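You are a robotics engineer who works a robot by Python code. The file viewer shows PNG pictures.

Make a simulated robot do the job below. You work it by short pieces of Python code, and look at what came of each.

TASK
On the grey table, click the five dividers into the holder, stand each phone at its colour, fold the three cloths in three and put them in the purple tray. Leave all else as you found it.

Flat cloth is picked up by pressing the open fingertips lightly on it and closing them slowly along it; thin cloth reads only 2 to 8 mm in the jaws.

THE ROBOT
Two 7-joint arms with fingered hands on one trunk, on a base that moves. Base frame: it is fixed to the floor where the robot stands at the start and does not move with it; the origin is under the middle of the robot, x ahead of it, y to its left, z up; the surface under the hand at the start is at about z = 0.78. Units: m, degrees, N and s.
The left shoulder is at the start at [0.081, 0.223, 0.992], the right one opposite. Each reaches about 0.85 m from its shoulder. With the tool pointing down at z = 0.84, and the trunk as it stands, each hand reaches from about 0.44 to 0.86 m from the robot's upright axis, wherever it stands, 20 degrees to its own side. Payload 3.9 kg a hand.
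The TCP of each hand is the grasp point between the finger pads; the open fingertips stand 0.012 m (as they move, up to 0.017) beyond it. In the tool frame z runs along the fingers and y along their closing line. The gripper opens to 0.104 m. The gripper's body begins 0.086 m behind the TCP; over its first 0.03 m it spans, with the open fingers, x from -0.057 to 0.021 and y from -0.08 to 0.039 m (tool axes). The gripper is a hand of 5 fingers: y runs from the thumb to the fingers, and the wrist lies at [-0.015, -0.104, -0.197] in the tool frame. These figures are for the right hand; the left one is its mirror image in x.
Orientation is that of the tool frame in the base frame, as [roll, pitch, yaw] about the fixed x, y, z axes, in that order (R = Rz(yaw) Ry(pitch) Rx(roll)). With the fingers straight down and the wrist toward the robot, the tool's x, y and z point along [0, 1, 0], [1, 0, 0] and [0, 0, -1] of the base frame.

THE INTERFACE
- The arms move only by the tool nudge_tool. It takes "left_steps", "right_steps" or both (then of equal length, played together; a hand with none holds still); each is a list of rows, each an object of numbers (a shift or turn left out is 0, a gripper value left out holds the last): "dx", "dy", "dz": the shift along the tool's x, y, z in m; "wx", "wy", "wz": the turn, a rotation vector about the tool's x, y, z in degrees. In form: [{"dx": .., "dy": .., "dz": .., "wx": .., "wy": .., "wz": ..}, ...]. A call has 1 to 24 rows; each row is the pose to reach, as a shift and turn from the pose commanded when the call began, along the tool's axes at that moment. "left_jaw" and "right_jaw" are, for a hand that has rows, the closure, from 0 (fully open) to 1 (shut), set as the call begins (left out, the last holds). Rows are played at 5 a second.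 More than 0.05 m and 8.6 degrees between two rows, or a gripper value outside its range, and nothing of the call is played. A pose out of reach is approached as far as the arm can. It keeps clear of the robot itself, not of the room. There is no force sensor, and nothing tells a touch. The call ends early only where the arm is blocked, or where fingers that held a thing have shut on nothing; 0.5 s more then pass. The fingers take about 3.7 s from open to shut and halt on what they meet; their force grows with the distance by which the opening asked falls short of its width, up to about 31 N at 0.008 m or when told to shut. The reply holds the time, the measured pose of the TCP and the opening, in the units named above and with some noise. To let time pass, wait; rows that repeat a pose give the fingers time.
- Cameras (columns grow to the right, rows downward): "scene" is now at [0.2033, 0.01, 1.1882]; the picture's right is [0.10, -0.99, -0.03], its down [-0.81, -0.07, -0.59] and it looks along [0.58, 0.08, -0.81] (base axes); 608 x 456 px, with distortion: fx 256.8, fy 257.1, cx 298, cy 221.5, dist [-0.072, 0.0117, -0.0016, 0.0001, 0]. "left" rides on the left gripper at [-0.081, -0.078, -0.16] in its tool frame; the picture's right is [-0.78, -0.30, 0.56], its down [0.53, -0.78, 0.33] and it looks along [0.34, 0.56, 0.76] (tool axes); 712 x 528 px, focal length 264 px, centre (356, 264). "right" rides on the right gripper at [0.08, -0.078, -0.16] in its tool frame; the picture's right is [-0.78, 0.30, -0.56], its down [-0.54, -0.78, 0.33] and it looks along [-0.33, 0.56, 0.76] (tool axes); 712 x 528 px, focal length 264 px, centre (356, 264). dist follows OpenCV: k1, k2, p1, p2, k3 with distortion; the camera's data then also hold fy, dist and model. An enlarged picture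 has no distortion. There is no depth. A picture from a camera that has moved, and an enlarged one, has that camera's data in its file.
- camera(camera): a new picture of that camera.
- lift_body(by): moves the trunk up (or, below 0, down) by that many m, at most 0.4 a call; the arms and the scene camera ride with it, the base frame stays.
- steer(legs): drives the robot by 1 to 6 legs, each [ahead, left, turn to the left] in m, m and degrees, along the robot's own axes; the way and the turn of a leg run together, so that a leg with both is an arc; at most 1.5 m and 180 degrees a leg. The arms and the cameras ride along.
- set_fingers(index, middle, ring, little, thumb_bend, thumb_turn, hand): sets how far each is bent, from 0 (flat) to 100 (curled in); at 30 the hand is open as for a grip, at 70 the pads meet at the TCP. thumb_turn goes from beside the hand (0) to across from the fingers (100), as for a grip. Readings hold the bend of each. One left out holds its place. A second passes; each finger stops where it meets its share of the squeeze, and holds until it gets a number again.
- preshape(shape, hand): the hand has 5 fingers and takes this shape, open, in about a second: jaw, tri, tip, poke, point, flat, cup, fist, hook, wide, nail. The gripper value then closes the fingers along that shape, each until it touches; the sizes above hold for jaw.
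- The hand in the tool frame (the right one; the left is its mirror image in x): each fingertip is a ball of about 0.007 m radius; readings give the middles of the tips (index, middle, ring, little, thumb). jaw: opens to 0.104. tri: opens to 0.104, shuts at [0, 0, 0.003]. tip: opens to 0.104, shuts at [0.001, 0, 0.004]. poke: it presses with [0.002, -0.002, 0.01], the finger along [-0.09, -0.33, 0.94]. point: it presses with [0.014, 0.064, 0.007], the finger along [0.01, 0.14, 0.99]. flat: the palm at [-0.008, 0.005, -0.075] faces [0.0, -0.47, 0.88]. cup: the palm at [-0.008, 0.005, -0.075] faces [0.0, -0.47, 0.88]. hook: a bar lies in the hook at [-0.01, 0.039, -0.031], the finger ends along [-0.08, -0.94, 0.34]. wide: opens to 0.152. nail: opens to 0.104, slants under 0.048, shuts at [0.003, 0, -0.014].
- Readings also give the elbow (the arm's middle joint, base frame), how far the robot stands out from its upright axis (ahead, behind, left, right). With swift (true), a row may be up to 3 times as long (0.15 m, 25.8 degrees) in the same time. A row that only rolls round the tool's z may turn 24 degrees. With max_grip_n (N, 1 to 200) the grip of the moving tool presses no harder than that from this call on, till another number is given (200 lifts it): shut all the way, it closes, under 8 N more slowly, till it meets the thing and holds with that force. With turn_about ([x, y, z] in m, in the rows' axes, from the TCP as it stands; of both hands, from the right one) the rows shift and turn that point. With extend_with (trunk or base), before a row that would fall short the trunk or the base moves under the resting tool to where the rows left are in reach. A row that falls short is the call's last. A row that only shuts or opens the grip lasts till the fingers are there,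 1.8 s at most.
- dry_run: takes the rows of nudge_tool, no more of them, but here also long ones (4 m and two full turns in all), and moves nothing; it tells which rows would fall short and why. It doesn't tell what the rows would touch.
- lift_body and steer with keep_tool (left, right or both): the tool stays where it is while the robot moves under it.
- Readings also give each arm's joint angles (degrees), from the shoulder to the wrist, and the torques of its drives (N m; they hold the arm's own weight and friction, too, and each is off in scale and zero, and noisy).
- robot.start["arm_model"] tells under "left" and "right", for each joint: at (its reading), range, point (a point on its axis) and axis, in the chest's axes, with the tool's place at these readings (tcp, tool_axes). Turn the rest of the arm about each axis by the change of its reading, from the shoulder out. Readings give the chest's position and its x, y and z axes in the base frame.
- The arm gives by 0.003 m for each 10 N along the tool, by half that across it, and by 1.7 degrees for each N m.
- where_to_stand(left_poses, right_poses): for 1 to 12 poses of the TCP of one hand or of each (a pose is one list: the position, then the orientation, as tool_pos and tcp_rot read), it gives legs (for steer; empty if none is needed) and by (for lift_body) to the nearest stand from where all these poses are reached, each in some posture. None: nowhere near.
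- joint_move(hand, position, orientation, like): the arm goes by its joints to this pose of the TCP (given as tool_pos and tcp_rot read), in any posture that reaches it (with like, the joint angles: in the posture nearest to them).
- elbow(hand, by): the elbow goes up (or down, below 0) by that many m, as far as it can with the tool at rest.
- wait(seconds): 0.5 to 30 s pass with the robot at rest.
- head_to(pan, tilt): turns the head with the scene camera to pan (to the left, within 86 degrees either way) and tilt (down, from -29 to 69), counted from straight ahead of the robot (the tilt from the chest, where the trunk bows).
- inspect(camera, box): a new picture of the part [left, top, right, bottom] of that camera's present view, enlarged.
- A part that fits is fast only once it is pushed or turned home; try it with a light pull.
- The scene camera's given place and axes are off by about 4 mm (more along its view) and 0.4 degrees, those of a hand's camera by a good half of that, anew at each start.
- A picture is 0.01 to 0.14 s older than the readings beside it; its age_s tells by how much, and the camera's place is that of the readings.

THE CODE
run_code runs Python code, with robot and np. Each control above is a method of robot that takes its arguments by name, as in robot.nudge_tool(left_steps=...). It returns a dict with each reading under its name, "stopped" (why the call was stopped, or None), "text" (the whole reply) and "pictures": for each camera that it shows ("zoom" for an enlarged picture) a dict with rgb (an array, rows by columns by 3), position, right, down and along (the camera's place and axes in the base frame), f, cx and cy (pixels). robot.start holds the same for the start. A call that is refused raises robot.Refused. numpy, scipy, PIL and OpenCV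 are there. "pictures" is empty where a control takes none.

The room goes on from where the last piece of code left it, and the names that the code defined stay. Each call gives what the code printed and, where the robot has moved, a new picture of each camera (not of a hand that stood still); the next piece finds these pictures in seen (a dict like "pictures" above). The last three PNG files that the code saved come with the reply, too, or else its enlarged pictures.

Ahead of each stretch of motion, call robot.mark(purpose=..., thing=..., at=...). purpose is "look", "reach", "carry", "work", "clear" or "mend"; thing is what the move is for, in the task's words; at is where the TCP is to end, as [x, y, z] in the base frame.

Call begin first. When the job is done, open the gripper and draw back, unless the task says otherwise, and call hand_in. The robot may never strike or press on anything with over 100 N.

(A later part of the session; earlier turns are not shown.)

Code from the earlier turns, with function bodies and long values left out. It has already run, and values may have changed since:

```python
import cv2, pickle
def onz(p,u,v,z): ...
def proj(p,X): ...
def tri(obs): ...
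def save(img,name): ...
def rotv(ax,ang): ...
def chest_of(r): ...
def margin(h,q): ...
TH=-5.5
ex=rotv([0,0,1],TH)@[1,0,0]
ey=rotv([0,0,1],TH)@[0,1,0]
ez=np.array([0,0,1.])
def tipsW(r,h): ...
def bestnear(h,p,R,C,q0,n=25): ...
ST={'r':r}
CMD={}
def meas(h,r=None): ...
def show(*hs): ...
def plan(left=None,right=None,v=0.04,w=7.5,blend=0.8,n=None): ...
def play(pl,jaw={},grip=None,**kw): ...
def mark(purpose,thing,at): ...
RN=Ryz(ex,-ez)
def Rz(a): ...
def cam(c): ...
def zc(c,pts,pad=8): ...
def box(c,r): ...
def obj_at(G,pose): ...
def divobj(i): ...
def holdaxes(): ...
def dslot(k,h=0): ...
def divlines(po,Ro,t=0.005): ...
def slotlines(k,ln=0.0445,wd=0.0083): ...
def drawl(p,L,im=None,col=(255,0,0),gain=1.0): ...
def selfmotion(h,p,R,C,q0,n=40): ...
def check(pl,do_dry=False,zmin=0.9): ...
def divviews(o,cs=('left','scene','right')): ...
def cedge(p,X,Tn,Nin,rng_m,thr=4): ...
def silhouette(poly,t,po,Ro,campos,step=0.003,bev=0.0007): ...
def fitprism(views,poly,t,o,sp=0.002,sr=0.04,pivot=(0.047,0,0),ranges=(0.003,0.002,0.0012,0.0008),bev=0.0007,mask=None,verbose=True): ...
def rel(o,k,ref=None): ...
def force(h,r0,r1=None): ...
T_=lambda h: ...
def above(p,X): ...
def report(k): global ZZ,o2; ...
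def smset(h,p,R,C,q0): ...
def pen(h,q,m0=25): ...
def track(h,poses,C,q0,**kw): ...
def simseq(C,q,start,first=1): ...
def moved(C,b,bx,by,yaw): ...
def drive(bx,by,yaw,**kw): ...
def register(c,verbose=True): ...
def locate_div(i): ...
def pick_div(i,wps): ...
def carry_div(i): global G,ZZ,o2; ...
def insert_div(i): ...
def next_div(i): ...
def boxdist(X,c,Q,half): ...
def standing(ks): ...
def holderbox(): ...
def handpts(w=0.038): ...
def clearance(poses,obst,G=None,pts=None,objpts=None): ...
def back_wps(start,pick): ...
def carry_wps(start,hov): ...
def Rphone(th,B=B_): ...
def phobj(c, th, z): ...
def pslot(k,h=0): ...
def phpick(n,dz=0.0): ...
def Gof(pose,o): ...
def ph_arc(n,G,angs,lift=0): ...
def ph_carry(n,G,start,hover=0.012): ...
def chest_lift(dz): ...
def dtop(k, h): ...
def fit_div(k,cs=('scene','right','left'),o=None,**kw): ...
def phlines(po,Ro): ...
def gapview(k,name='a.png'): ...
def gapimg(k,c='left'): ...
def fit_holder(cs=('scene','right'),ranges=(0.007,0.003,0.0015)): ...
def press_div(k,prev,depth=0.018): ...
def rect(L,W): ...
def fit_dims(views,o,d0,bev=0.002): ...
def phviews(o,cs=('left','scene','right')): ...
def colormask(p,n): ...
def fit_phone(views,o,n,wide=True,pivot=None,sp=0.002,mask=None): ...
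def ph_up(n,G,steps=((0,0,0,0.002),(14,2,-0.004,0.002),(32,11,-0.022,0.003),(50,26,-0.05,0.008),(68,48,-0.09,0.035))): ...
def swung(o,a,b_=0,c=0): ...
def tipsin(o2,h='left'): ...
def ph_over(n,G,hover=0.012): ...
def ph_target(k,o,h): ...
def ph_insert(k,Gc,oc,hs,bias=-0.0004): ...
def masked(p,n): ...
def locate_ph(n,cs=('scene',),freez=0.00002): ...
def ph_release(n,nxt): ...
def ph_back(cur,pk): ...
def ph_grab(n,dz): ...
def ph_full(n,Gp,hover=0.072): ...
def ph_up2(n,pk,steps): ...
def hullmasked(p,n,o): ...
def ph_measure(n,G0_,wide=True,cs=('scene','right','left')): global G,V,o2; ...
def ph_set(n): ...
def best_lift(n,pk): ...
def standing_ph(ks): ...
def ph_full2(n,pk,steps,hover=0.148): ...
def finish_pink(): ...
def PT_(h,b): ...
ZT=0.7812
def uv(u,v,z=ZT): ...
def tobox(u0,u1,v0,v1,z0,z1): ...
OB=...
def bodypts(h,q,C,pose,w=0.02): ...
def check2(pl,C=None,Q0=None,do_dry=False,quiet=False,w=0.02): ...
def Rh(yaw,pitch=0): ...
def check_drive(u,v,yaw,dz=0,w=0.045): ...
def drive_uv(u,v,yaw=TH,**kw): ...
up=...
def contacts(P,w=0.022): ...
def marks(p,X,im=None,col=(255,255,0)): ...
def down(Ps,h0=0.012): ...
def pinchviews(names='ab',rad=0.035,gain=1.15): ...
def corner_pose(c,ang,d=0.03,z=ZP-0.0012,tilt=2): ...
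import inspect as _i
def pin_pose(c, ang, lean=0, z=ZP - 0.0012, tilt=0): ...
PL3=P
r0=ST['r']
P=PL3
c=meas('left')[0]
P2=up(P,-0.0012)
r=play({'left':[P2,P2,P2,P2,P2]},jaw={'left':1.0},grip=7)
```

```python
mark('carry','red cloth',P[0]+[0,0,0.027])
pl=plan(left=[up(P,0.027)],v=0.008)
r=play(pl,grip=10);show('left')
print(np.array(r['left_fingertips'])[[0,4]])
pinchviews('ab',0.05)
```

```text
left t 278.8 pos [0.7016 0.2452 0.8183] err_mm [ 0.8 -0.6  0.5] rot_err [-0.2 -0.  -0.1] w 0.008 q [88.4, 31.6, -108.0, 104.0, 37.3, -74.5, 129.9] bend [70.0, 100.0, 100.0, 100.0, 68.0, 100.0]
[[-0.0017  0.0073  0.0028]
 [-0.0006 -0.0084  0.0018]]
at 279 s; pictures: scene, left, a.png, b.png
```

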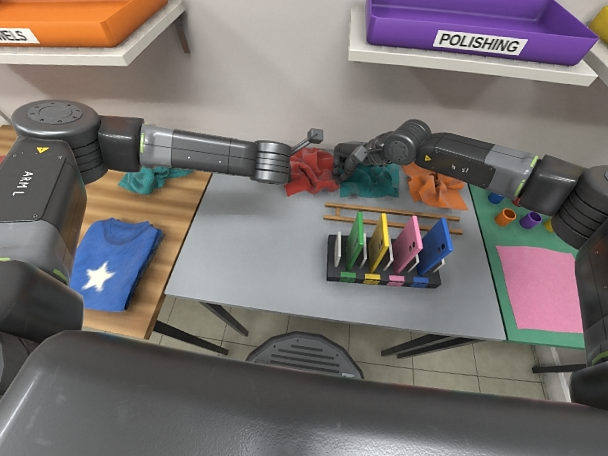

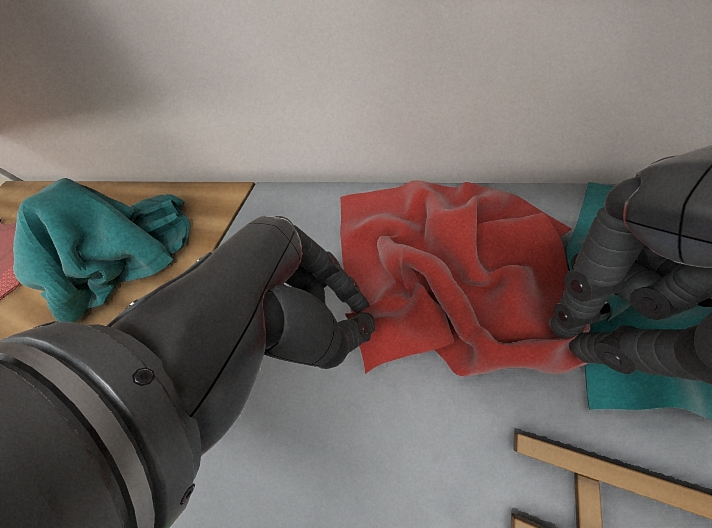

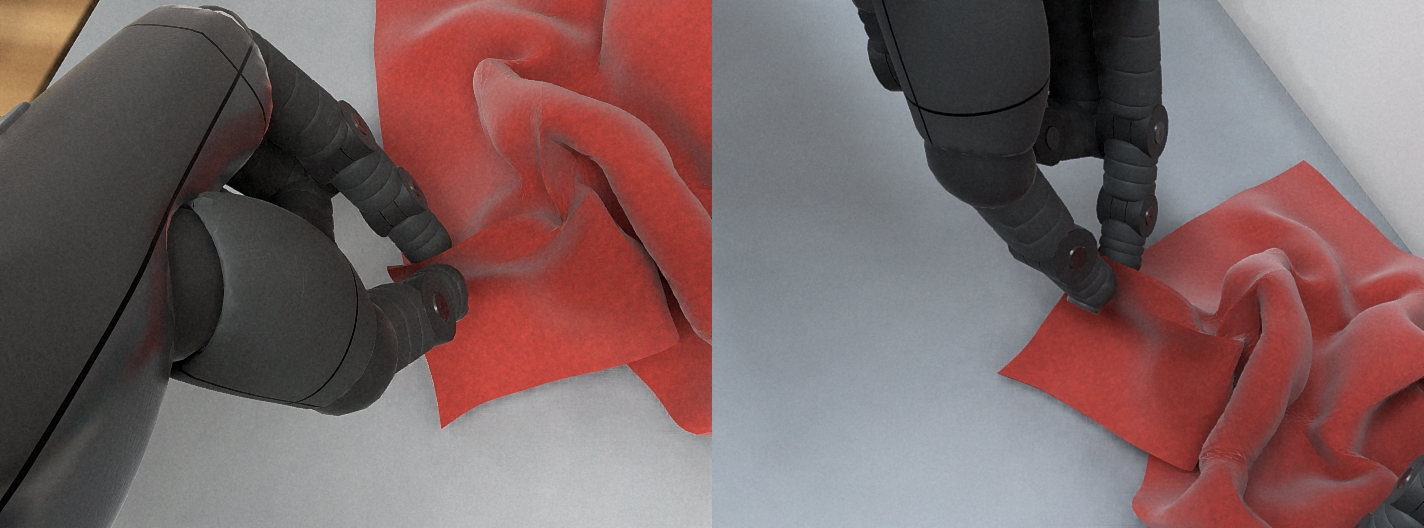

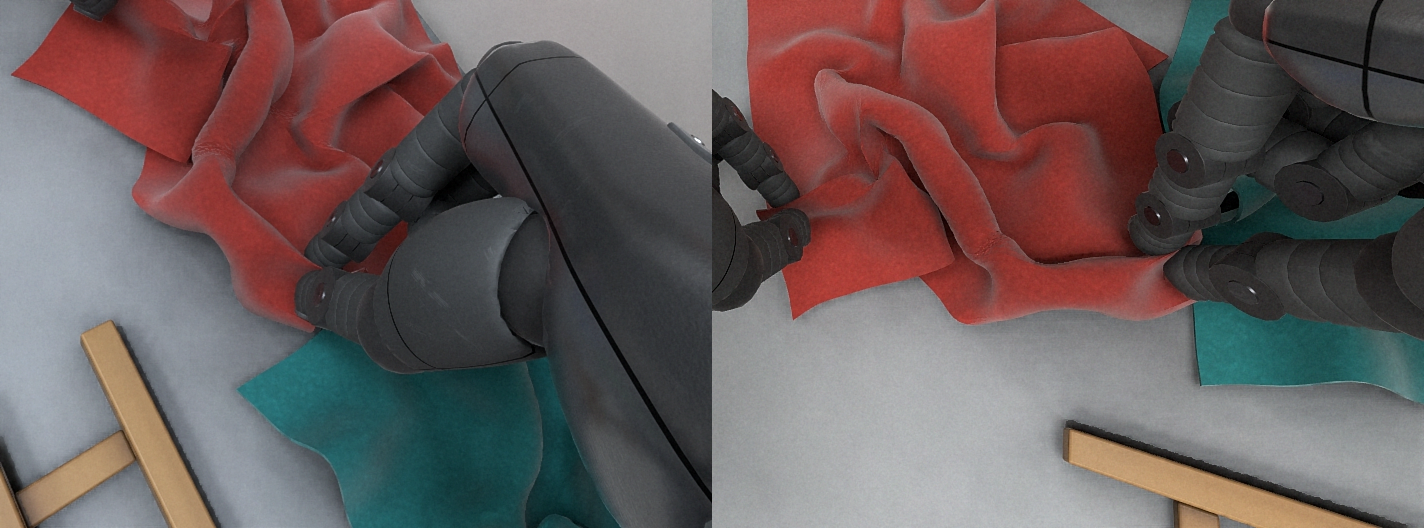

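```python
def tuv(p): p=np.array(p,float);return np.array([p[:2]@ex[:2],p[:2]@ey[:2],*p[2:3]])
print(tuv(CMD['left'][0]),tuv(CMD['right'][0]),tuv(ST['r']['robot x, y, heading'][:2]))
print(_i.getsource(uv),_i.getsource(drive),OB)
def RT(h,yaw=0,lean=0,pitch=0):
    # table-aligned; yaw>0 inward, lean>0 wrist outward, pitch>0 fingers point back to the robot
    s=1 if h=='left' else -1
    return rotv(ey,pitch)@rotv(ex,-s*lean)@Rz(TH-s*yaw)@np.array([[0,1,0],[1,0,0],[0,0,-1.]])
print(np.round(RT('left'),2),np.round(RN,2))
pl=plan(left=[(uv(0.675,0.335,0.86),RT('left',0,16))],right=[(uv(0.685,0.178,0.86),RT('right',28,14))],v=0.02)
print(check2(pl,do_dry=True))
```

```text
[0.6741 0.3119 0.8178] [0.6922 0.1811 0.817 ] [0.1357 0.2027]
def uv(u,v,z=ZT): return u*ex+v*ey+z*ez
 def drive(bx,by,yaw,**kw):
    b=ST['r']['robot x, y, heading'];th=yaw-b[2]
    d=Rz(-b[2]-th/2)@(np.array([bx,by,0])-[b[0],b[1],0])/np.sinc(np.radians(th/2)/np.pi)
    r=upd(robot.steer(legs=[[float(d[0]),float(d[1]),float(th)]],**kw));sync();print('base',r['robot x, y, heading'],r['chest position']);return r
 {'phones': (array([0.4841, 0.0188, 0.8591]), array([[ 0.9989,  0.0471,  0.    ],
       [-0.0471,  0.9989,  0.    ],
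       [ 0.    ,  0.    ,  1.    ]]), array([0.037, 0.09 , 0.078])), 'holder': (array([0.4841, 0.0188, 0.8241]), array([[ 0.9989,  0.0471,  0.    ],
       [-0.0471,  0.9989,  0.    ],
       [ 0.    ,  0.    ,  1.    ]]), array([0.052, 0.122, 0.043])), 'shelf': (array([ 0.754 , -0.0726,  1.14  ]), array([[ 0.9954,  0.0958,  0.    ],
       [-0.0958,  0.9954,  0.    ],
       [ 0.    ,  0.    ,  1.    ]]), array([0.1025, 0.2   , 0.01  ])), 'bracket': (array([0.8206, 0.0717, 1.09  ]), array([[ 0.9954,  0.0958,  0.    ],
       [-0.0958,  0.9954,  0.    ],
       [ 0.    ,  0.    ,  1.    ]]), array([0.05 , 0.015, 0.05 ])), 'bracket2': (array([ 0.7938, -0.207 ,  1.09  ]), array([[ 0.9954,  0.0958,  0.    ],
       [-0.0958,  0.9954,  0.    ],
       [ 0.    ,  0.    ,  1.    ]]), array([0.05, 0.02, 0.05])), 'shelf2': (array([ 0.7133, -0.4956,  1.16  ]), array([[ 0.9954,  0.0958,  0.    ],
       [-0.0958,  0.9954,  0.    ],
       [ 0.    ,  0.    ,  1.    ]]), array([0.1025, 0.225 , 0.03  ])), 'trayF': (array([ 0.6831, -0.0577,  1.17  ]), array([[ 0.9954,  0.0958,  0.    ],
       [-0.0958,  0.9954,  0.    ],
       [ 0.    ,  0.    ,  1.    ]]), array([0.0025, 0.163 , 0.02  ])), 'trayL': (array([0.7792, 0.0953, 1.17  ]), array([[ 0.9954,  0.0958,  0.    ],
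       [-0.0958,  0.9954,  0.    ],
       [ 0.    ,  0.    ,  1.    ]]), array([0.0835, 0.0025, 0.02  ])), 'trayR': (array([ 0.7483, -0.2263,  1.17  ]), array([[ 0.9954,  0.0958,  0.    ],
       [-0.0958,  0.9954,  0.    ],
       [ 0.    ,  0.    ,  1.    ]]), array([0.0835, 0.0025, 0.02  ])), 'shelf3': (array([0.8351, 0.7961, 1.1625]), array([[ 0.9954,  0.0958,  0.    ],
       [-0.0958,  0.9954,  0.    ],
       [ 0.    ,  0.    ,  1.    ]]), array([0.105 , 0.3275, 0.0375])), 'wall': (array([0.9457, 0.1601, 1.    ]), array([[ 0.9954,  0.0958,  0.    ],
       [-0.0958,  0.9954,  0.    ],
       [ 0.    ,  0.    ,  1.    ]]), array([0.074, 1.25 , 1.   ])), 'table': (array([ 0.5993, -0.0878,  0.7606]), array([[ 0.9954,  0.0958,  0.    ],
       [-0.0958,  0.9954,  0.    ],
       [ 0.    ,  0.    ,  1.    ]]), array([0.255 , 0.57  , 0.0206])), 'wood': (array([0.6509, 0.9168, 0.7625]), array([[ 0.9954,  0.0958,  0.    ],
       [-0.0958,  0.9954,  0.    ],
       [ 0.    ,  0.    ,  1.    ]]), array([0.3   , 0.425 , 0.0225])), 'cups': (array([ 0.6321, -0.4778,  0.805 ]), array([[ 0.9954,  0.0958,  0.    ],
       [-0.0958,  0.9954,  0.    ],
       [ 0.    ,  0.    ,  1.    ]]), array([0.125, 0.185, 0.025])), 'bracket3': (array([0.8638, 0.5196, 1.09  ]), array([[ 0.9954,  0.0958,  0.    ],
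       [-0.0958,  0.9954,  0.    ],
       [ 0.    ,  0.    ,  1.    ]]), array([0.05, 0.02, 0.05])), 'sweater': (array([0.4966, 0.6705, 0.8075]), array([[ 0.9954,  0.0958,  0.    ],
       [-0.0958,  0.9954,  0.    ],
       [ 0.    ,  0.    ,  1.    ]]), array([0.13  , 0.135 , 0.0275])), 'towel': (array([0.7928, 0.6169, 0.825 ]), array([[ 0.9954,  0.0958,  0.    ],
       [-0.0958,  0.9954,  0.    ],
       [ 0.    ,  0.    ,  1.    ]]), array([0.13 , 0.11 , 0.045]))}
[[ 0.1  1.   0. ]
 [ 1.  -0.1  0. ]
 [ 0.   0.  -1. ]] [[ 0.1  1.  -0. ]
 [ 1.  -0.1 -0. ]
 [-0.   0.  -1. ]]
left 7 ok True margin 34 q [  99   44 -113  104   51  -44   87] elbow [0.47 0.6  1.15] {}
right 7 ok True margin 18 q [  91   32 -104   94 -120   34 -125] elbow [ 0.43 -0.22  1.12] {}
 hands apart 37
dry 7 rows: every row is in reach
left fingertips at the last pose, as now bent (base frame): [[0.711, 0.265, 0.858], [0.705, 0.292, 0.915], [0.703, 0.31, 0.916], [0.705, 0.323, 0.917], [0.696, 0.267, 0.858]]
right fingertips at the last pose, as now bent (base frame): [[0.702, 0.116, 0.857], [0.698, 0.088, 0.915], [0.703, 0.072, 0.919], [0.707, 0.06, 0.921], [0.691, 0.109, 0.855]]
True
at 279 s; pictures: scene
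```

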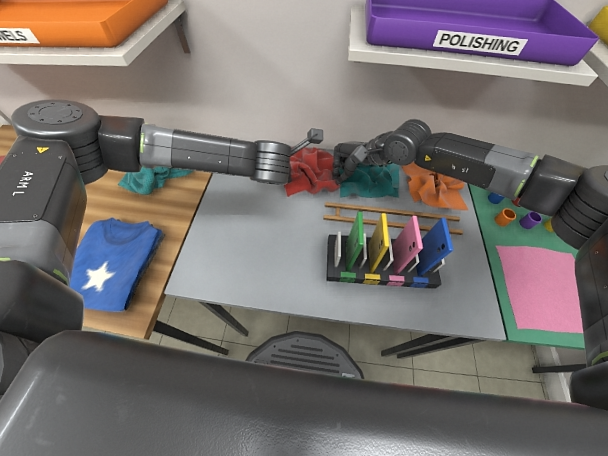

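```python
mark('carry','red cloth',pl['right'][-1][0])
r=play(pl);show()
for h in('left','right'): print(h,np.array(r[h+'_fingertips'])[[0,4]])
for u_,v_ in((-0.06,0.34),(-0.10,0.34),(-0.06,0.375)): print(check_drive(u_,v_,TH,w=0.01))
```

```text
left t 280.7 pos [0.7053 0.2684 0.8607] err_mm [ 1.3 -0.4  0.7] rot_err [-0.3 -0.2 -0.2] w 0.0082 q [98.3, 44.2, -112.7, 104.8, 50.9, -43.6, 87.2] bend [70.0, 100.0, 100.0, 100.0, 68.0, 100.0]
right t 280.7 pos [0.6994 0.1115 0.86  ] err_mm [ 0.5 -0.   0. ] rot_err [ 0.2  0.  -0. ] w 0.0 q [85.7, 33.5, -96.8, 94.5, -121.1, 38.5, -128.8] bend [68.0, 100.0, 100.0, 100.0, 70.0, 100.0]
left [[-0.0017  0.0073  0.0028]
 [-0.0006 -0.0084  0.0018]]
right [[ 0.0019  0.0041  0.0041]
 [-0.001  -0.0097  0.0036]]
drive clear {'phones': 18, 'holder': 42, 'shelf': 57} legs 0.424
True
drive clear {'phones': 13, 'holder': 34, 'shelf': 57} legs 0.457
True
drive clear {'phones': 26, 'holder': 53, 'shelf': 57, 'sweater': 47} legs 0.405
True
at 281 s; pictures: scene, right, left
```

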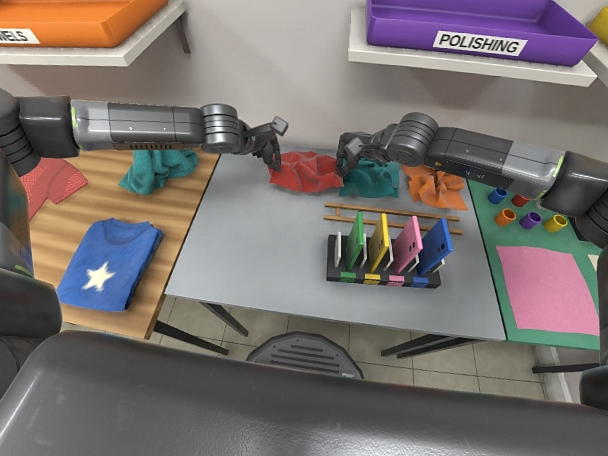

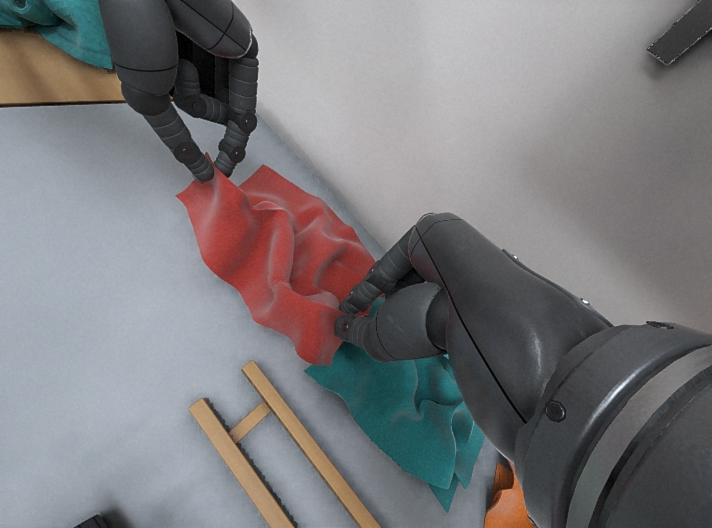

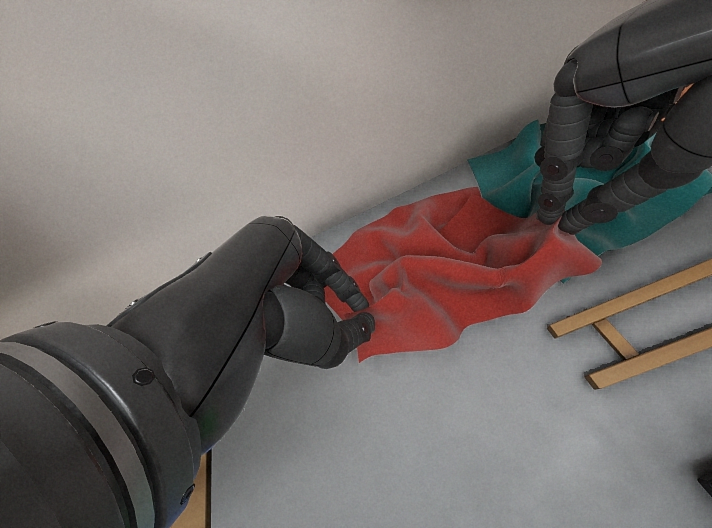

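```python
print(check_drive(-0.06,0.365,TH,w=0.01))
mark('carry','red cloth',uv(0.49,0.34,0.86))
r=drive_uv(-0.06,0.365);print(r['stopped']);show()
print(tuv(CMD['left'][0]),tuv(CMD['right'][0]),tuv(r['robot x, y, heading'][:2]))
for h in('left','right'): print(h,np.array(r[h+'_fingertips'])[[0,4]])
```

```text
drive clear {'phones': 24, 'holder': 49, 'shelf': 57, 'sweater': 51} legs 0.41
True
base [-0.0286, 0.3738, -5.7] [-0.0358, 0.3742, 1.1409]
None
left t 283.3 pos [0.5245 0.4514 0.8606] err_mm [0. 0. 0.] rot_err [0. 0. 0.] w 0.0082 q [98.4, 44.0, -112.8, 104.7, 51.5, -44.0, 86.9] bend [70.0, 100.0, 100.0, 100.0, 68.0, 100.0]
right t 283.3 pos [0.5204 0.2949 0.8601] err_mm [0. 0. 0.] rot_err [0. 0. 0.] w 0.0 q [85.7, 33.4, -96.8, 94.5, -121.5, 38.6, -128.7] bend [68.0, 100.0, 100.0, 100.0, 70.0, 100.0]
[0.4788 0.4996 0.8606] [0.4897 0.3434 0.8601] [-0.0643  0.3693]
left [[-0.0017  0.0073  0.0028]
 [-0.0006 -0.0084  0.0018]]
right [[ 0.0019  0.0041  0.0041]
 [-0.001  -0.0097  0.0036]]
at 283 s; pictures: scene, right, left
```

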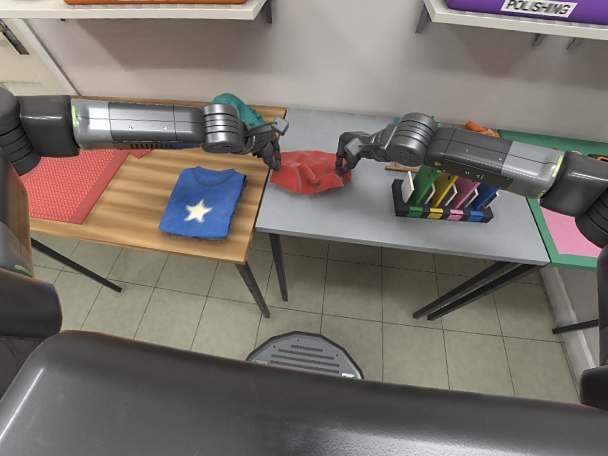

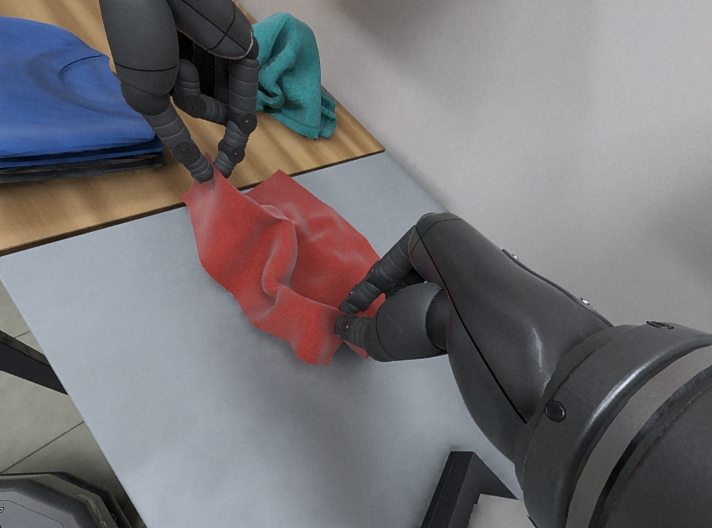

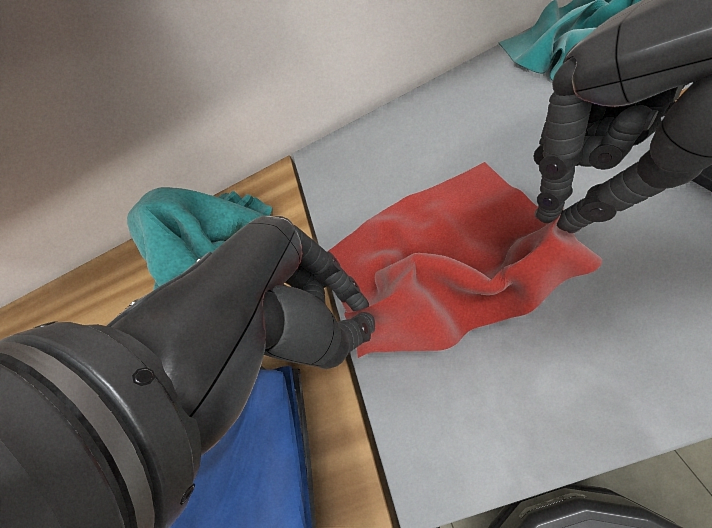

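```python
def uvbox(u0,u1,v0,v1,z0=ZT,z1=ZT): return np.array([uv(a,b,c) for a in(u0,u1) for b in(v0,v1) for c in(z0,z1)])
B=uvbox(0.44,0.68,0.30,0.55,ZT,0.86)
pS=zc('scene',B,2);pL=zc('left',B,2);pR=zc('right',B,2)
for p,n in((pS,'a'),(pL,'b'),(pR,'c')): save(np.clip(p['rgb']*1.15,0,255),n+'.png')
```

```text
at 283 s; pictures: a.png, b.png, c.png
```

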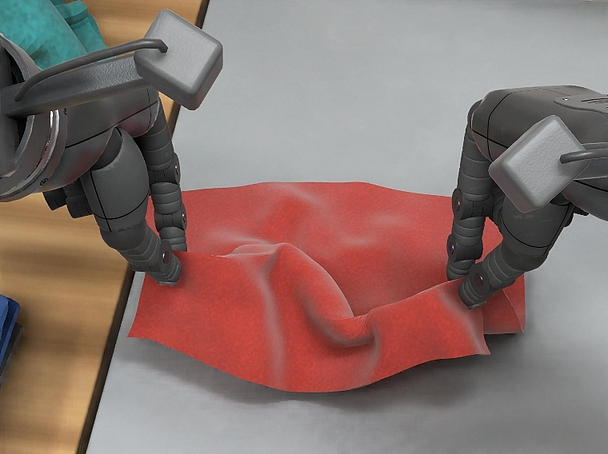

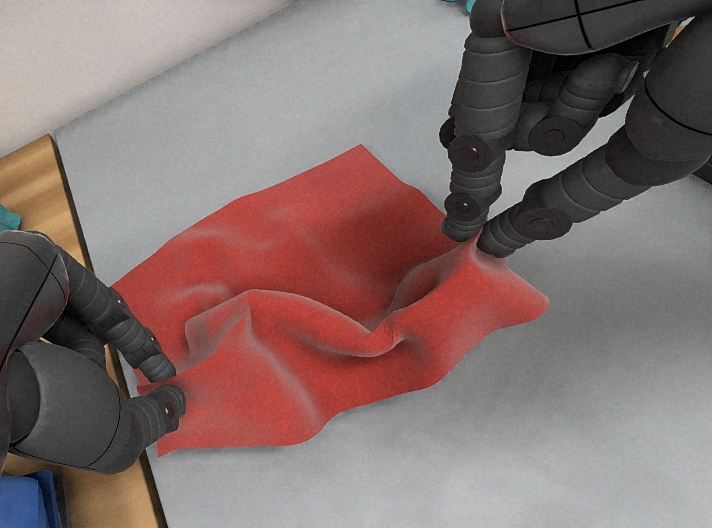

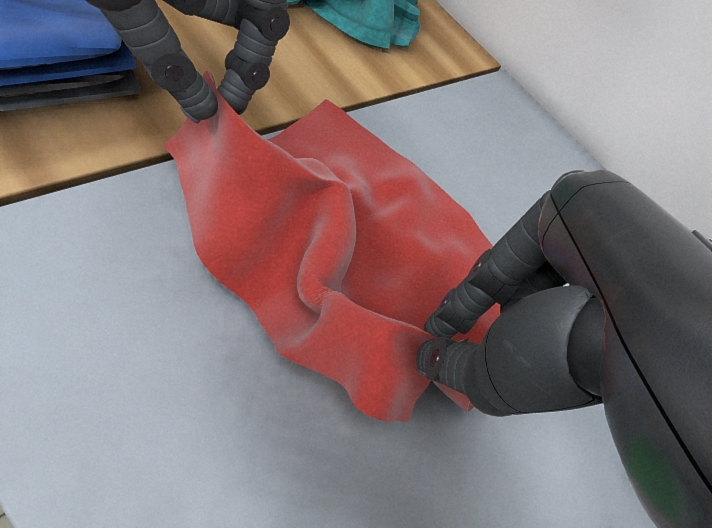

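```python
FL=onz(pR,326,100,ZT+0.002);FR=onz(pL,362,144,ZT+0.002);print(tuv(FL),tuv(FR),np.linalg.norm(FL-FR))
NL,e=tri([(pS,128,336),(pL,159,457),(pR,166,144)]);print(tuv(NL),e)
NR,e=tri([(pS,489,354),(pR,411,421)]);print(tuv(NR),e,proj(pL,NR))
for h in('left','right'): print(h,tuv(tipsW(ST['r'],h)[[0,4]].mean(0)))
M,e=tri([(pS,320,392),(pR,247,301)]);print(tuv(M),e)
```

```text
[0.6019 0.5506 0.7832] [0.6272 0.3074 0.7832] 0.24452915553757412
[0.4657 0.5223 0.8109] [0.0004, 0.0012, 0.0013]
[0.4726 0.3248 0.8188] [0.0006, 0.0006] [[514.8913 283.0088]]
left [0.4783 0.4978 0.8587]
right [0.4871 0.3435 0.8561]
[0.4481 0.4168 0.8067] [0.0047, 0.0047]
at 283 s; pictures: none, as the robot has not moved
```

```python
VC=0.378
def HP(u,z,half=0.1,yl=0,yr=12,lean=12,pitch=0,dzl=0,vc=None,dul=0):
    vc=VC if vc is None else vc
    return {'left':(uv(u+dul,vc+half,z+dzl),RT('left',yl,lean,pitch)),'right':(uv(u,vc-half,z),RT('right',yr,lean,pitch))}
def planH(Hs,**kw): return plan(left=[H['left'] for H in Hs],right=[H['right'] for H in Hs],**kw)
pl=planH([HP(0.49,0.92,0.094,yr=20,vc=0.405),HP(0.49,1.01,0.0975)],v=0.025)
print(len(pl['left']),check2(pl,do_dry=True))
```

```text
left 9 ok True margin 34 q [ 115   39 -108  102   74  -57   75] elbow [0.29 0.76 1.23] {}
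right 9 ok True margin 43 q [ 102   40  -91  101 -108   60 -121] elbow [ 0.22 -0.07  1.18] {}
 hands apart 66
dry 9 rows: every row is in reach
left fingertips at the last pose, as now bent (base frame): [[0.539, 0.423, 1.008], [0.533, 0.446, 1.066], [0.531, 0.464, 1.069], [0.532, 0.477, 1.071], [0.525, 0.426, 1.008]]
right fingertips at the last pose, as now bent (base frame): [[0.518, 0.235, 1.007], [0.511, 0.211, 1.066], [0.511, 0.194, 1.07], [0.512, 0.181, 1.072], [0.505, 0.231, 1.006]]
9 True
at 283 s; pictures: scene
```

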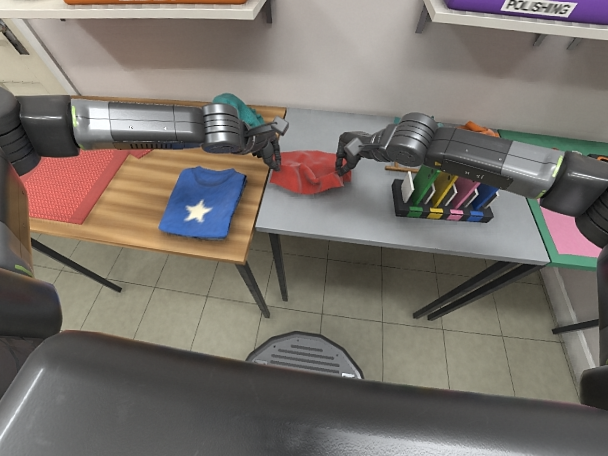

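```python
mark('work','red cloth',pl['right'][-1][0])
r=play(pl);show()
for h in('left','right'): print(h,np.array(r[h+'_fingertips'])[[0,4]])
def look3(B,g=1.15):
    global pS,pL,pR
    pS=zc('scene',B,2);pL=zc('left',B,2);pR=zc('right',B,2)
    for p,n in((pS,'a'),(pL,'b'),(pR,'c')): save(np.clip(p['rgb']*g,0,255),n+'.png')
look3(uvbox(0.46,0.54,0.25,0.51,ZT,1.02))
```

```text
left t 285.6 pos [0.5334 0.4257 1.01  ] err_mm [ 0.1 -0.6  0. ] rot_err [ 0.1 -0.1  0.1] w 0.0082 q [115.5, 38.9, -107.3, 102.6, 74.0, -58.0, 75.4] bend [70.0, 100.0, 100.0, 100.0, 68.0, 100.0]
right t 285.6 pos [0.5146 0.2318 1.0103] err_mm [-0.  -0.4  0.3] rot_err [0.2 0.  0. ] w 0.0 q [101.6, 40.3, -89.8, 101.2, -108.6, 60.9, -121.1] bend [68.0, 100.0, 100.0, 100.0, 70.0, 100.0]
left [[-0.0017  0.0073  0.0028]
 [-0.0006 -0.0084  0.0018]]
right [[ 0.0019  0.0041  0.0041]
 [ 0.0004 -0.0092  0.0036]]
at 286 s; pictures: scene, right, left, a.png, b.png, c.png
```

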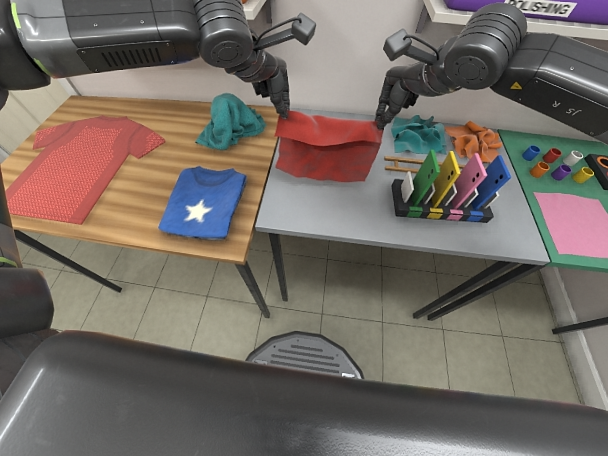

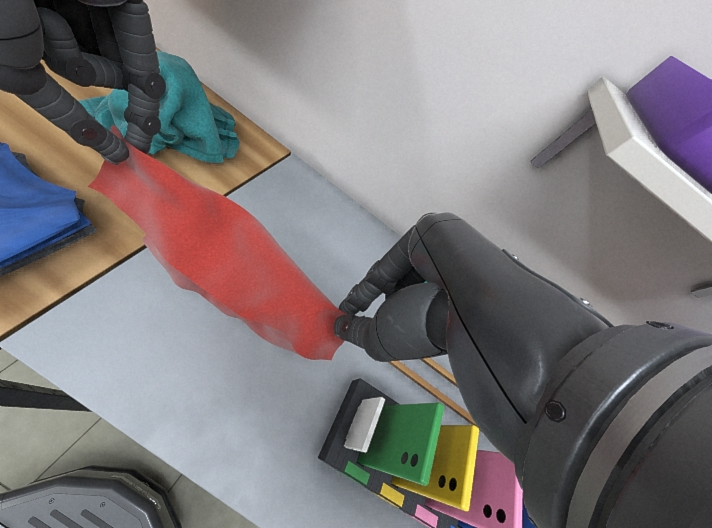

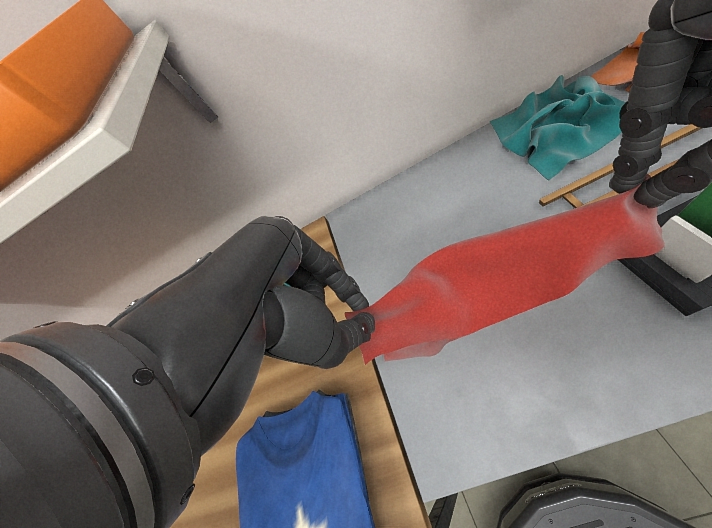

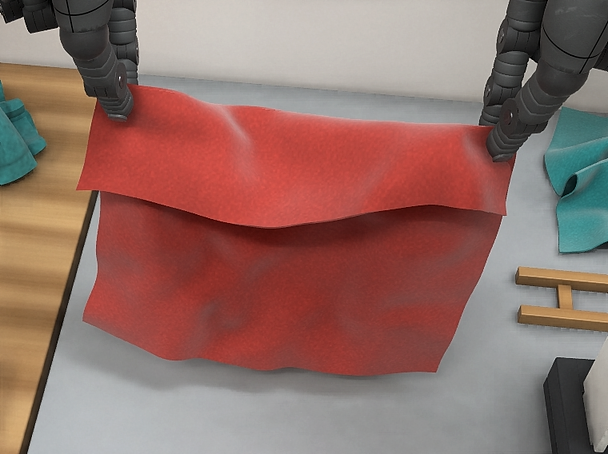

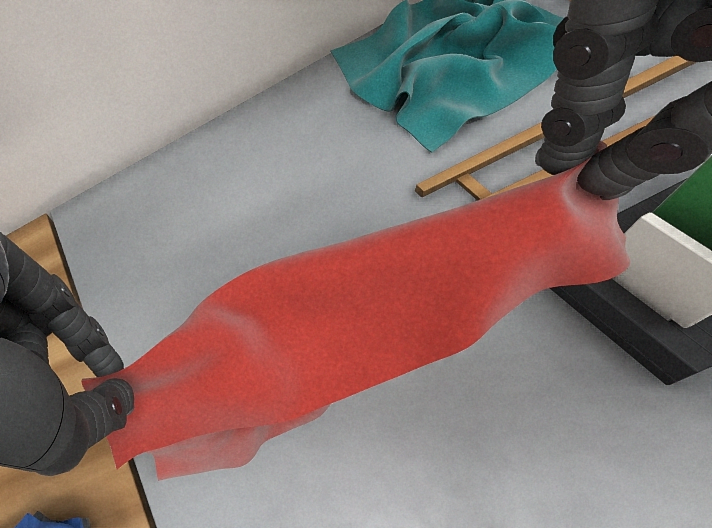

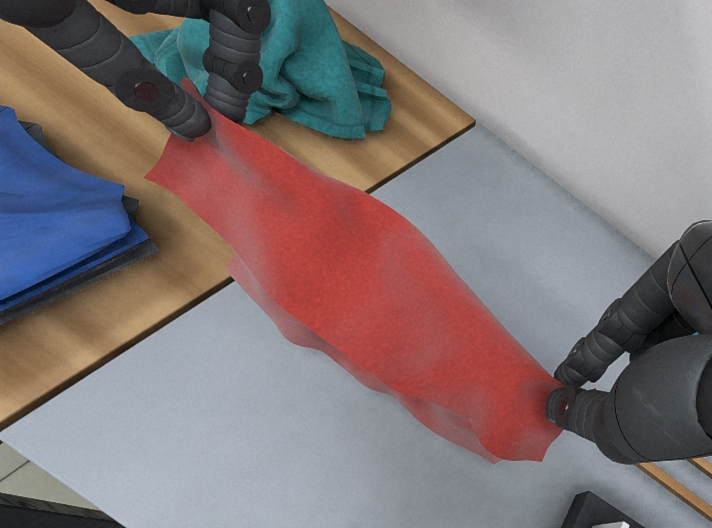

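```python
for n,o in dict(BL=[(pS,83,320),(pL,159,480),(pR,229,271)],BR=[(pS,437,372),(pR,495,463)],TL=[(pS,77,189),(pL,117,468),(pR,144,177)],TR=[(pS,506,215),(pR,542,461)],ridgeL=[(pL,82,379),(pR,186,77)]).items():
    X,e=tri(o);print(n,tuv(X),e)
for h in('left','right'): print(h,tuv(tipsW(ST['r'],h)[[0,4]].mean(0)))
```

```text
BL [0.4824 0.5055 0.8478] [0.0007, 0.0046, 0.0052]
BR [0.4976 0.27   0.8146] [0.0, 0.0]
TL [0.4678 0.4963 0.9647] [0.0001, 0.0003, 0.0003]
TR [0.4684 0.2679 0.9723] [0.0001, 0.0001]
ridgeL [0.4927 0.4821 1.0187] [0.0001, 0.0001]
left [0.4896 0.4733 1.008 ]
right [0.4873 0.2814 1.0067]
at 286 s; pictures: none, as the robot has not moved
```

```python
def topuv(p,z,u0,u1,v0,v1,res=0.0005,grid=0.02,gain=1.15):
    us=np.arange(u1,u0,-res);vs=np.arange(v1,v0,-res);U,V=np.meshgrid(us,vs,indexing='ij')
    X=U.reshape(-1,1)*ex+V.reshape(-1,1)*ey+z*ez
    m=proj(p,X).reshape(U.shape+(2,)).astype(np.float32)
    im=np.clip(cv2.remap(np.ascontiguousarray(p['rgb']),m[...,0],m[...,1],cv2.INTER_CUBIC).astype(float)*gain,0,255).astype(np.uint8)
    for g in np.arange(np.ceil(u0/grid)*grid,u1,grid):
        r_=int(round((u1-g)/res));cv2.putText(im,f'{g:.2f}',(1,r_+4),0,0.35,(255,255,0),1)
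        for gv in np.arange(np.ceil(v0/grid)*grid,v1,grid): cv2.circle(im,(int(round((v1-gv)/res)),r_),1,(0,0,255),-1)
    for gv in np.arange(np.ceil(v0/grid)*grid,v1,grid): cv2.putText(im,f'{gv:.2f}'[1:],(int(round((v1-gv)/res))-10,10),0,0.35,(255,255,0),1)
    return im
B=uvbox(0.30,0.40,0.22,0.56)
ims=[topuv(zc(c,B,2),ZT,0.31,0.39,0.22,0.56,0.0003) for c in('scene','left','right')]
save(np.vstack(ims),'a.png')
r=ST['r'];C=chest_of(r);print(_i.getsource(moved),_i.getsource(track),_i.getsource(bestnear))
```

```text
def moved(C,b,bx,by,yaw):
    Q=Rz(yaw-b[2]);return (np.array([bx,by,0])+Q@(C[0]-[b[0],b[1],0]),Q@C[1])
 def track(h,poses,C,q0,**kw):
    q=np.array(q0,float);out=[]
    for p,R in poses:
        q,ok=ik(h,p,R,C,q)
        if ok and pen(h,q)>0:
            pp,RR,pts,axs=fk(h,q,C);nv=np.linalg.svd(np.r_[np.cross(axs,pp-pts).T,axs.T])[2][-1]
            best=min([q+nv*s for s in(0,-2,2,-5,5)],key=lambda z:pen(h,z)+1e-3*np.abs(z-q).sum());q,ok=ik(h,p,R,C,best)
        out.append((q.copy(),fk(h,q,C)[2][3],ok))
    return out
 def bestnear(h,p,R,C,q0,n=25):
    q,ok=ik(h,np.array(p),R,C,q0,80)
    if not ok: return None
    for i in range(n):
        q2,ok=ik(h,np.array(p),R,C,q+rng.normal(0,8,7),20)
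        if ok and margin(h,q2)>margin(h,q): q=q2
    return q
at 288 s; pictures: a.png
```

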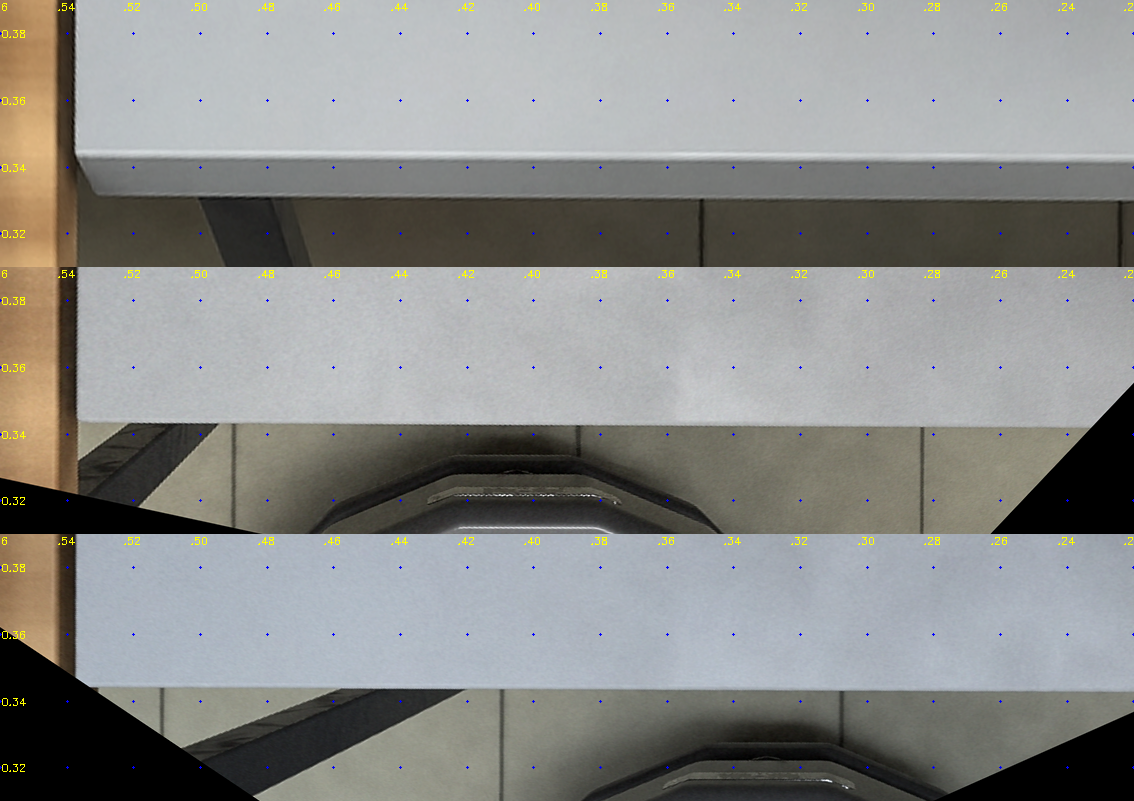

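```python
UE=0.3435
def simseq(ub,vb,dz,Hs,quiet=False,v=0.03):
    r=ST['r'];b=r['robot x, y, heading'];t=uv(ub,vb,0);C=moved(chest_of(r),b,t[0],t[1],TH);C=(C[0]+[0,0,dz],C[1])
    old=dict(CMD);Q={h:r[h+'_joint angles'] for h in old};Qm=Rz(TH-b[2])
    for h in old: CMD[h]=(t+Qm@(old[h][0]-[b[0],b[1],0])+[0,0,dz],Qm@old[h][1])
    try:
        for nm,H in Hs:
            pl=planH(H,v=v);out=[]
            for h in pl:
                o=track(h,pl[h],C,Q[h]);Q[h]=o[-1][0];CMD[h]=pl[h][-1]
                out.append(f"{h[0]} ok{int(all(k for _,_,k in o))} m{min(margin(h,q) for q,_,_ in o):.0f} q{np.round(Q[h]).astype(int)} el{np.round(tuv(o[-1][1]),2)}")
            Bp={h:bodypts(h,Q[h],C,CMD[h]) for h in pl};a,b_=Bp['left'],Bp['right']
            X=np.r_[a,b_];d={k:round((boxdist(X[:,:3],*bb_)-X[:,3]).min()*1e3) for k,bb_ in OB.items()}
            print(nm,*out,'apart',round((np.linalg.norm(a[:,None,:3]-b_[None,:,:3],axis=2)-a[:,None,3]-b_[None,:,3]).min()*1e3),{k:x for k,x in d.items() if x<30})
    finally: CMD.update(old)
print({h:[j['range'] for j in robot.start['arm_model'][h]['joints']] if 'joints' in robot.start['arm_model'][h] else robot.start['arm_model'][h] for h in('left',)})
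seq=[('hang',[HP(0.33,0.95,0.105)]),('lay',[HP(0.49,0.81,0.105)]),('up',[HP(0.44,0.85,0.105)]),('edge',[HP(0.33,0.83,0.1,0,0,0,-35),HP(0.33,0.783,0.1,0,0,0,-45)]),('pull',[HP(0.25,0.82,0.1,0,0,0,-45)]),('arc',[HP(0.33,0.865,0.1,0,0,4,-10)]),('end',[HP(0.40,0.80,0.1,0,0,8,20)])]
for ub,dz in((-0.2,0),(-0.26,0),(-0.2,-0.1),(-0.26,-0.1)):
    print(ub,dz);simseq(ub,VC,dz,seq)
```

```text
{'left': {'at': [118.45, 56.81, -68.76, 116.27, 79.55, -96.81, 56.46], 'range': [[-66.0, 170.0], [-23.0, 147.0], [-147.0, 147.0], [2.0, 144.0], [-164.0, 164.0], [-115.0, 115.0], [-172.0, 172.0]], 'point': [[0.0371, 0.1529, 0.0002], [0.037, 0.2224, 0.0003], [0.0843, 0.3046, 0.0261], [0.2046, 0.4863, 0.1001], [0.2416, 0.4166, 0.1597], [0.2922, 0.2463, 0.2633], [0.3353, 0.2463, 0.2292]], 'axis': [[0.0002, -1.0, -0.0007], [-0.4789, -0.0007, 0.8779], [-0.4804, -0.8368, -0.2627], [0.7125, -0.1977, -0.6732], [-0.246, 0.8282, -0.5036], [-0.5169, -0.5516, -0.6547], [-0.785, 0.0003, 0.6195]], 'slides': [False, False, False, False, False, False, False], 'tcp': [0.4433, 0.2313, 0.099], 'tool_axes': [[0.001, 1.0, 0.0007], [0.9672, -0.0011, 0.2541], [0.2541, 0.0005, -0.9672]], 'A': array([[ 0.0002, -1.    , -0.0007],
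       [-0.4789, -0.0007,  0.8779],
       [-0.4804, -0.8368, -0.2627],
       [ 0.7125, -0.1977, -0.6732],
       [-0.246 ,  0.8282, -0.5036],
       [-0.5169, -0.5516, -0.6547],
       [-0.785 ,  0.0003,  0.6195]]), 'P': array([[0.0371, 0.1529, 0.0002],
       [0.037 , 0.2224, 0.0003],
       [0.0843, 0.3046, 0.0261],
       [0.2046, 0.4863, 0.1001],
       [0.2416, 0.4166, 0.1597],
       [0.2922, 0.2463, 0.2633],
       [0.3353, 0.2463, 0.2292]]), 'R0': array([[ 0.001 ,  0.9672,  0.2541],
       [ 1.    , -0.0011,  0.0005],
       [ 0.0007,  0.2541, -0.9672]])}}
-0.2 0
hang l ok1 m35 q[ 110   40 -111  109   64  -55   84] el[0.08 0.8  1.21] r ok1 m36 q[  96   45  -93  108 -117   57 -116] el[ 0.08 -0.06  1.15] apart 81 {}
lay l ok1 m34 q[  89   19 -111   55   77  -34   55] el[0.14 0.69 1.11] r ok1 m22 q[  83   21  -98   54 -100   34 -150] el[0.14 0.05 1.08] apart 81 {'phones': 25, 'holder': 16}
up l ok1 m33 q[  97   27 -114   77   67  -39   71] el[0.13 0.73 1.15] r ok1 m30 q[  89   31 -101   75 -111   38 -131] el[0.12 0.   1.11] apart 81 {}
edge l ok1 m26 q[  73   28 -121  103  -26  -86  123] el[0.1  0.74 1.02] r ok0 m0 q[  97    1 -147  103 -164   94  -32] el[0.16 0.16 1.14] apart -22 {}
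pull l ok1 m20 q[  62   36 -112  121  -35  -95  108] el[0.06 0.78 0.99] r ok0 m0 q[  99    0 -147  121 -164  110  -27] el[0.16 0.17 1.15] apart -22 {}
arc l ok1 m21 q[ 80  39 -91 111  30 -71  85] el[0.09 0.79 1.07] r ok0 m0 q[ 117   22 -140  111 -145   50  -57] el[0.12 0.04 1.25] apart 2 {}
end l ok1 m36 q[ 80  22 -88  63  73 -64  48] el[0.13 0.7  1.07] r ok1 m9 q[  96   18 -121   63  -81   47 -130] el[0.15 0.07 1.14] apart 26 {'holder': 20}
-0.26 0
hang l ok1 m37 q[ 108   35 -110   94   70  -51   74] el[0.04 0.77 1.2 ] r ok1 m46 q[  95   39  -92   93 -112   53 -126] el[ 0.04 -0.04  1.14] apart 81 {}
lay l ok0 m5 q[ 81  -2 -95   7  99 -38  10] el[0.09 0.57 1.07] r ok0 m0 q[  80    8  -88   26  -90   36 -172] el[0.09 0.13 1.06] apart 81 {'phones': 25, 'holder': 16}
up l ok1 m31 q[  93   19 -110   55   81  -38   50] el[0.09 0.69 1.12] r ok1 m0 q[  87   21  -98   53  -96   37 -152] el[0.08 0.05 1.1 ] apart 81 {}
edge l ok1 m25 q[  76   25 -121   93  -22  -77  126] el[0.05 0.72 1.03] r ok0 m0 q[  97    1 -147   92 -164   82  -36] el[0.1  0.16 1.14] apart -22 {}
pull l ok1 m25 q[  75   31 -120  113  -25  -90  118] el[0.04 0.76 1.04] r ok0 m0 q[ 102    1 -147  112 -164   98  -31] el[0.1  0.16 1.17] apart -22 {}
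arc l ok1 m28 q[  95   32 -110   98   38  -56   91] el[0.06 0.76 1.14] r ok0 m0 q[ 116   18 -142   98 -139   40  -63] el[0.07 0.06 1.24] apart 2 {}
end l ok1 m31 q[  86    8 -103   33   96  -58   29] el[0.09 0.63 1.09] r ok1 m7 q[  89    7 -114   33  -73   54 -151] el[0.1  0.13 1.1 ] apart 26 {'holder': 20}
-0.2 -0.1
hang l ok1 m38 q[ 120   40 -105  106   79  -62   75] el[0.07 0.8  1.15] r ok1 m39 q[ 106   44  -88  105 -104   65 -122] el[ 0.07 -0.06  1.09] apart 81 {}
lay l ok1 m39 q[  98   22 -107   62   81  -44   52] el[0.14 0.71 1.06] r ok1 m24 q[  91   25  -94   61  -99   44 -148] el[0.14 0.04 1.02] apart 81 {'phones': 25, 'holder': 16}
up l ok1 m38 q[ 105   29 -109   80   76  -48   63] el[0.12 0.74 1.09] r ok1 m29 q[  97   33  -96   79 -104   49 -135] el[ 0.12 -0.01  1.05] apart 81 {}
edge l ok1 m22 q[  87   32 -122  118  -15  -89  118] el[0.11 0.76 1.  ] r ok0 m0 q[ 112    5 -147  117 -164   93  -32] el[0.15 0.14 1.12] apart -22 {}
pull l ok1 m9 q[  74   38 -108  135  -22 -100  101] el[0.08 0.79 0.94] r ok0 m0 q[ 115    4 -147  135 -164  107  -26] el[0.14 0.14 1.14] apart -22 {}
arc l ok1 m9 q[ 86  39 -80 114  42 -80  77] el[0.09 0.79 1.01] r ok0 m0 q[ 129   27 -134  114 -127   50  -73] el[0.08 0.02 1.2 ] apart 2 {}
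end l ok1 m33 q[ 85  23 -78  68  73 -78  48] el[0.13 0.71 1.  ] r ok1 m15 q[ 106   21 -118   68  -78   57 -131] el[0.14 0.06 1.1 ] apart 26 {'holder': 20}
-0.26 -0.1
hang l ok1 m41 q[ 117   35 -105   91   82  -59   65] el[0.03 0.77 1.14] r ok1 m41 q[ 104   38  -88   90 -101   62 -131] el[ 0.04 -0.03  1.09] apart 81 {}
lay l ok1 m27 q[  92    8 -100   29   94  -46   26] el[0.1  0.63 1.03] r ok0 m0 q[  89    9  -85   28  -90   47 -172] el[0.1  0.12 1.01] apart 81 {'phones': 25, 'holder': 16}
up l ok1 m37 q[ 101   21 -106   58   86  -47   47] el[0.08 0.7  1.07] r ok1 m8 q[  98   23 -101   57  -89   44 -151] el[0.08 0.05 1.06] apart 81 {}
edge l ok1 m25 q[  90   29 -121  106  -12  -79  120] el[0.06 0.75 1.01] r ok0 m0 q[ 112    6 -147  105 -164   81  -35] el[0.09 0.13 1.12] apart -22 {}
pull l ok1 m19 q[  87   35 -116  125  -13  -92  111] el[0.04 0.77 1.  ] r ok0 m0 q[ 118    6 -147  125 -164   95  -31] el[0.08 0.13 1.15] apart -22 {}
arc l ok1 m19 q[ 104   34 -103  101   51  -62   81] el[0.05 0.77 1.08] r ok0 m0 q[ 127   22 -137  101 -121   41  -80] el[0.04 0.04 1.2 ] apart 2 {}
end l ok1 m35 q[ 94  12 -97  41  93 -67  33] el[0.09 0.65 1.04] r ok1 m13 q[  99   11 -113   41  -72   62 -147] el[0.09 0.11 1.06] apart 26 {'holder': 20}
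at 288 s; pictures: none, as the robot has not moved
```

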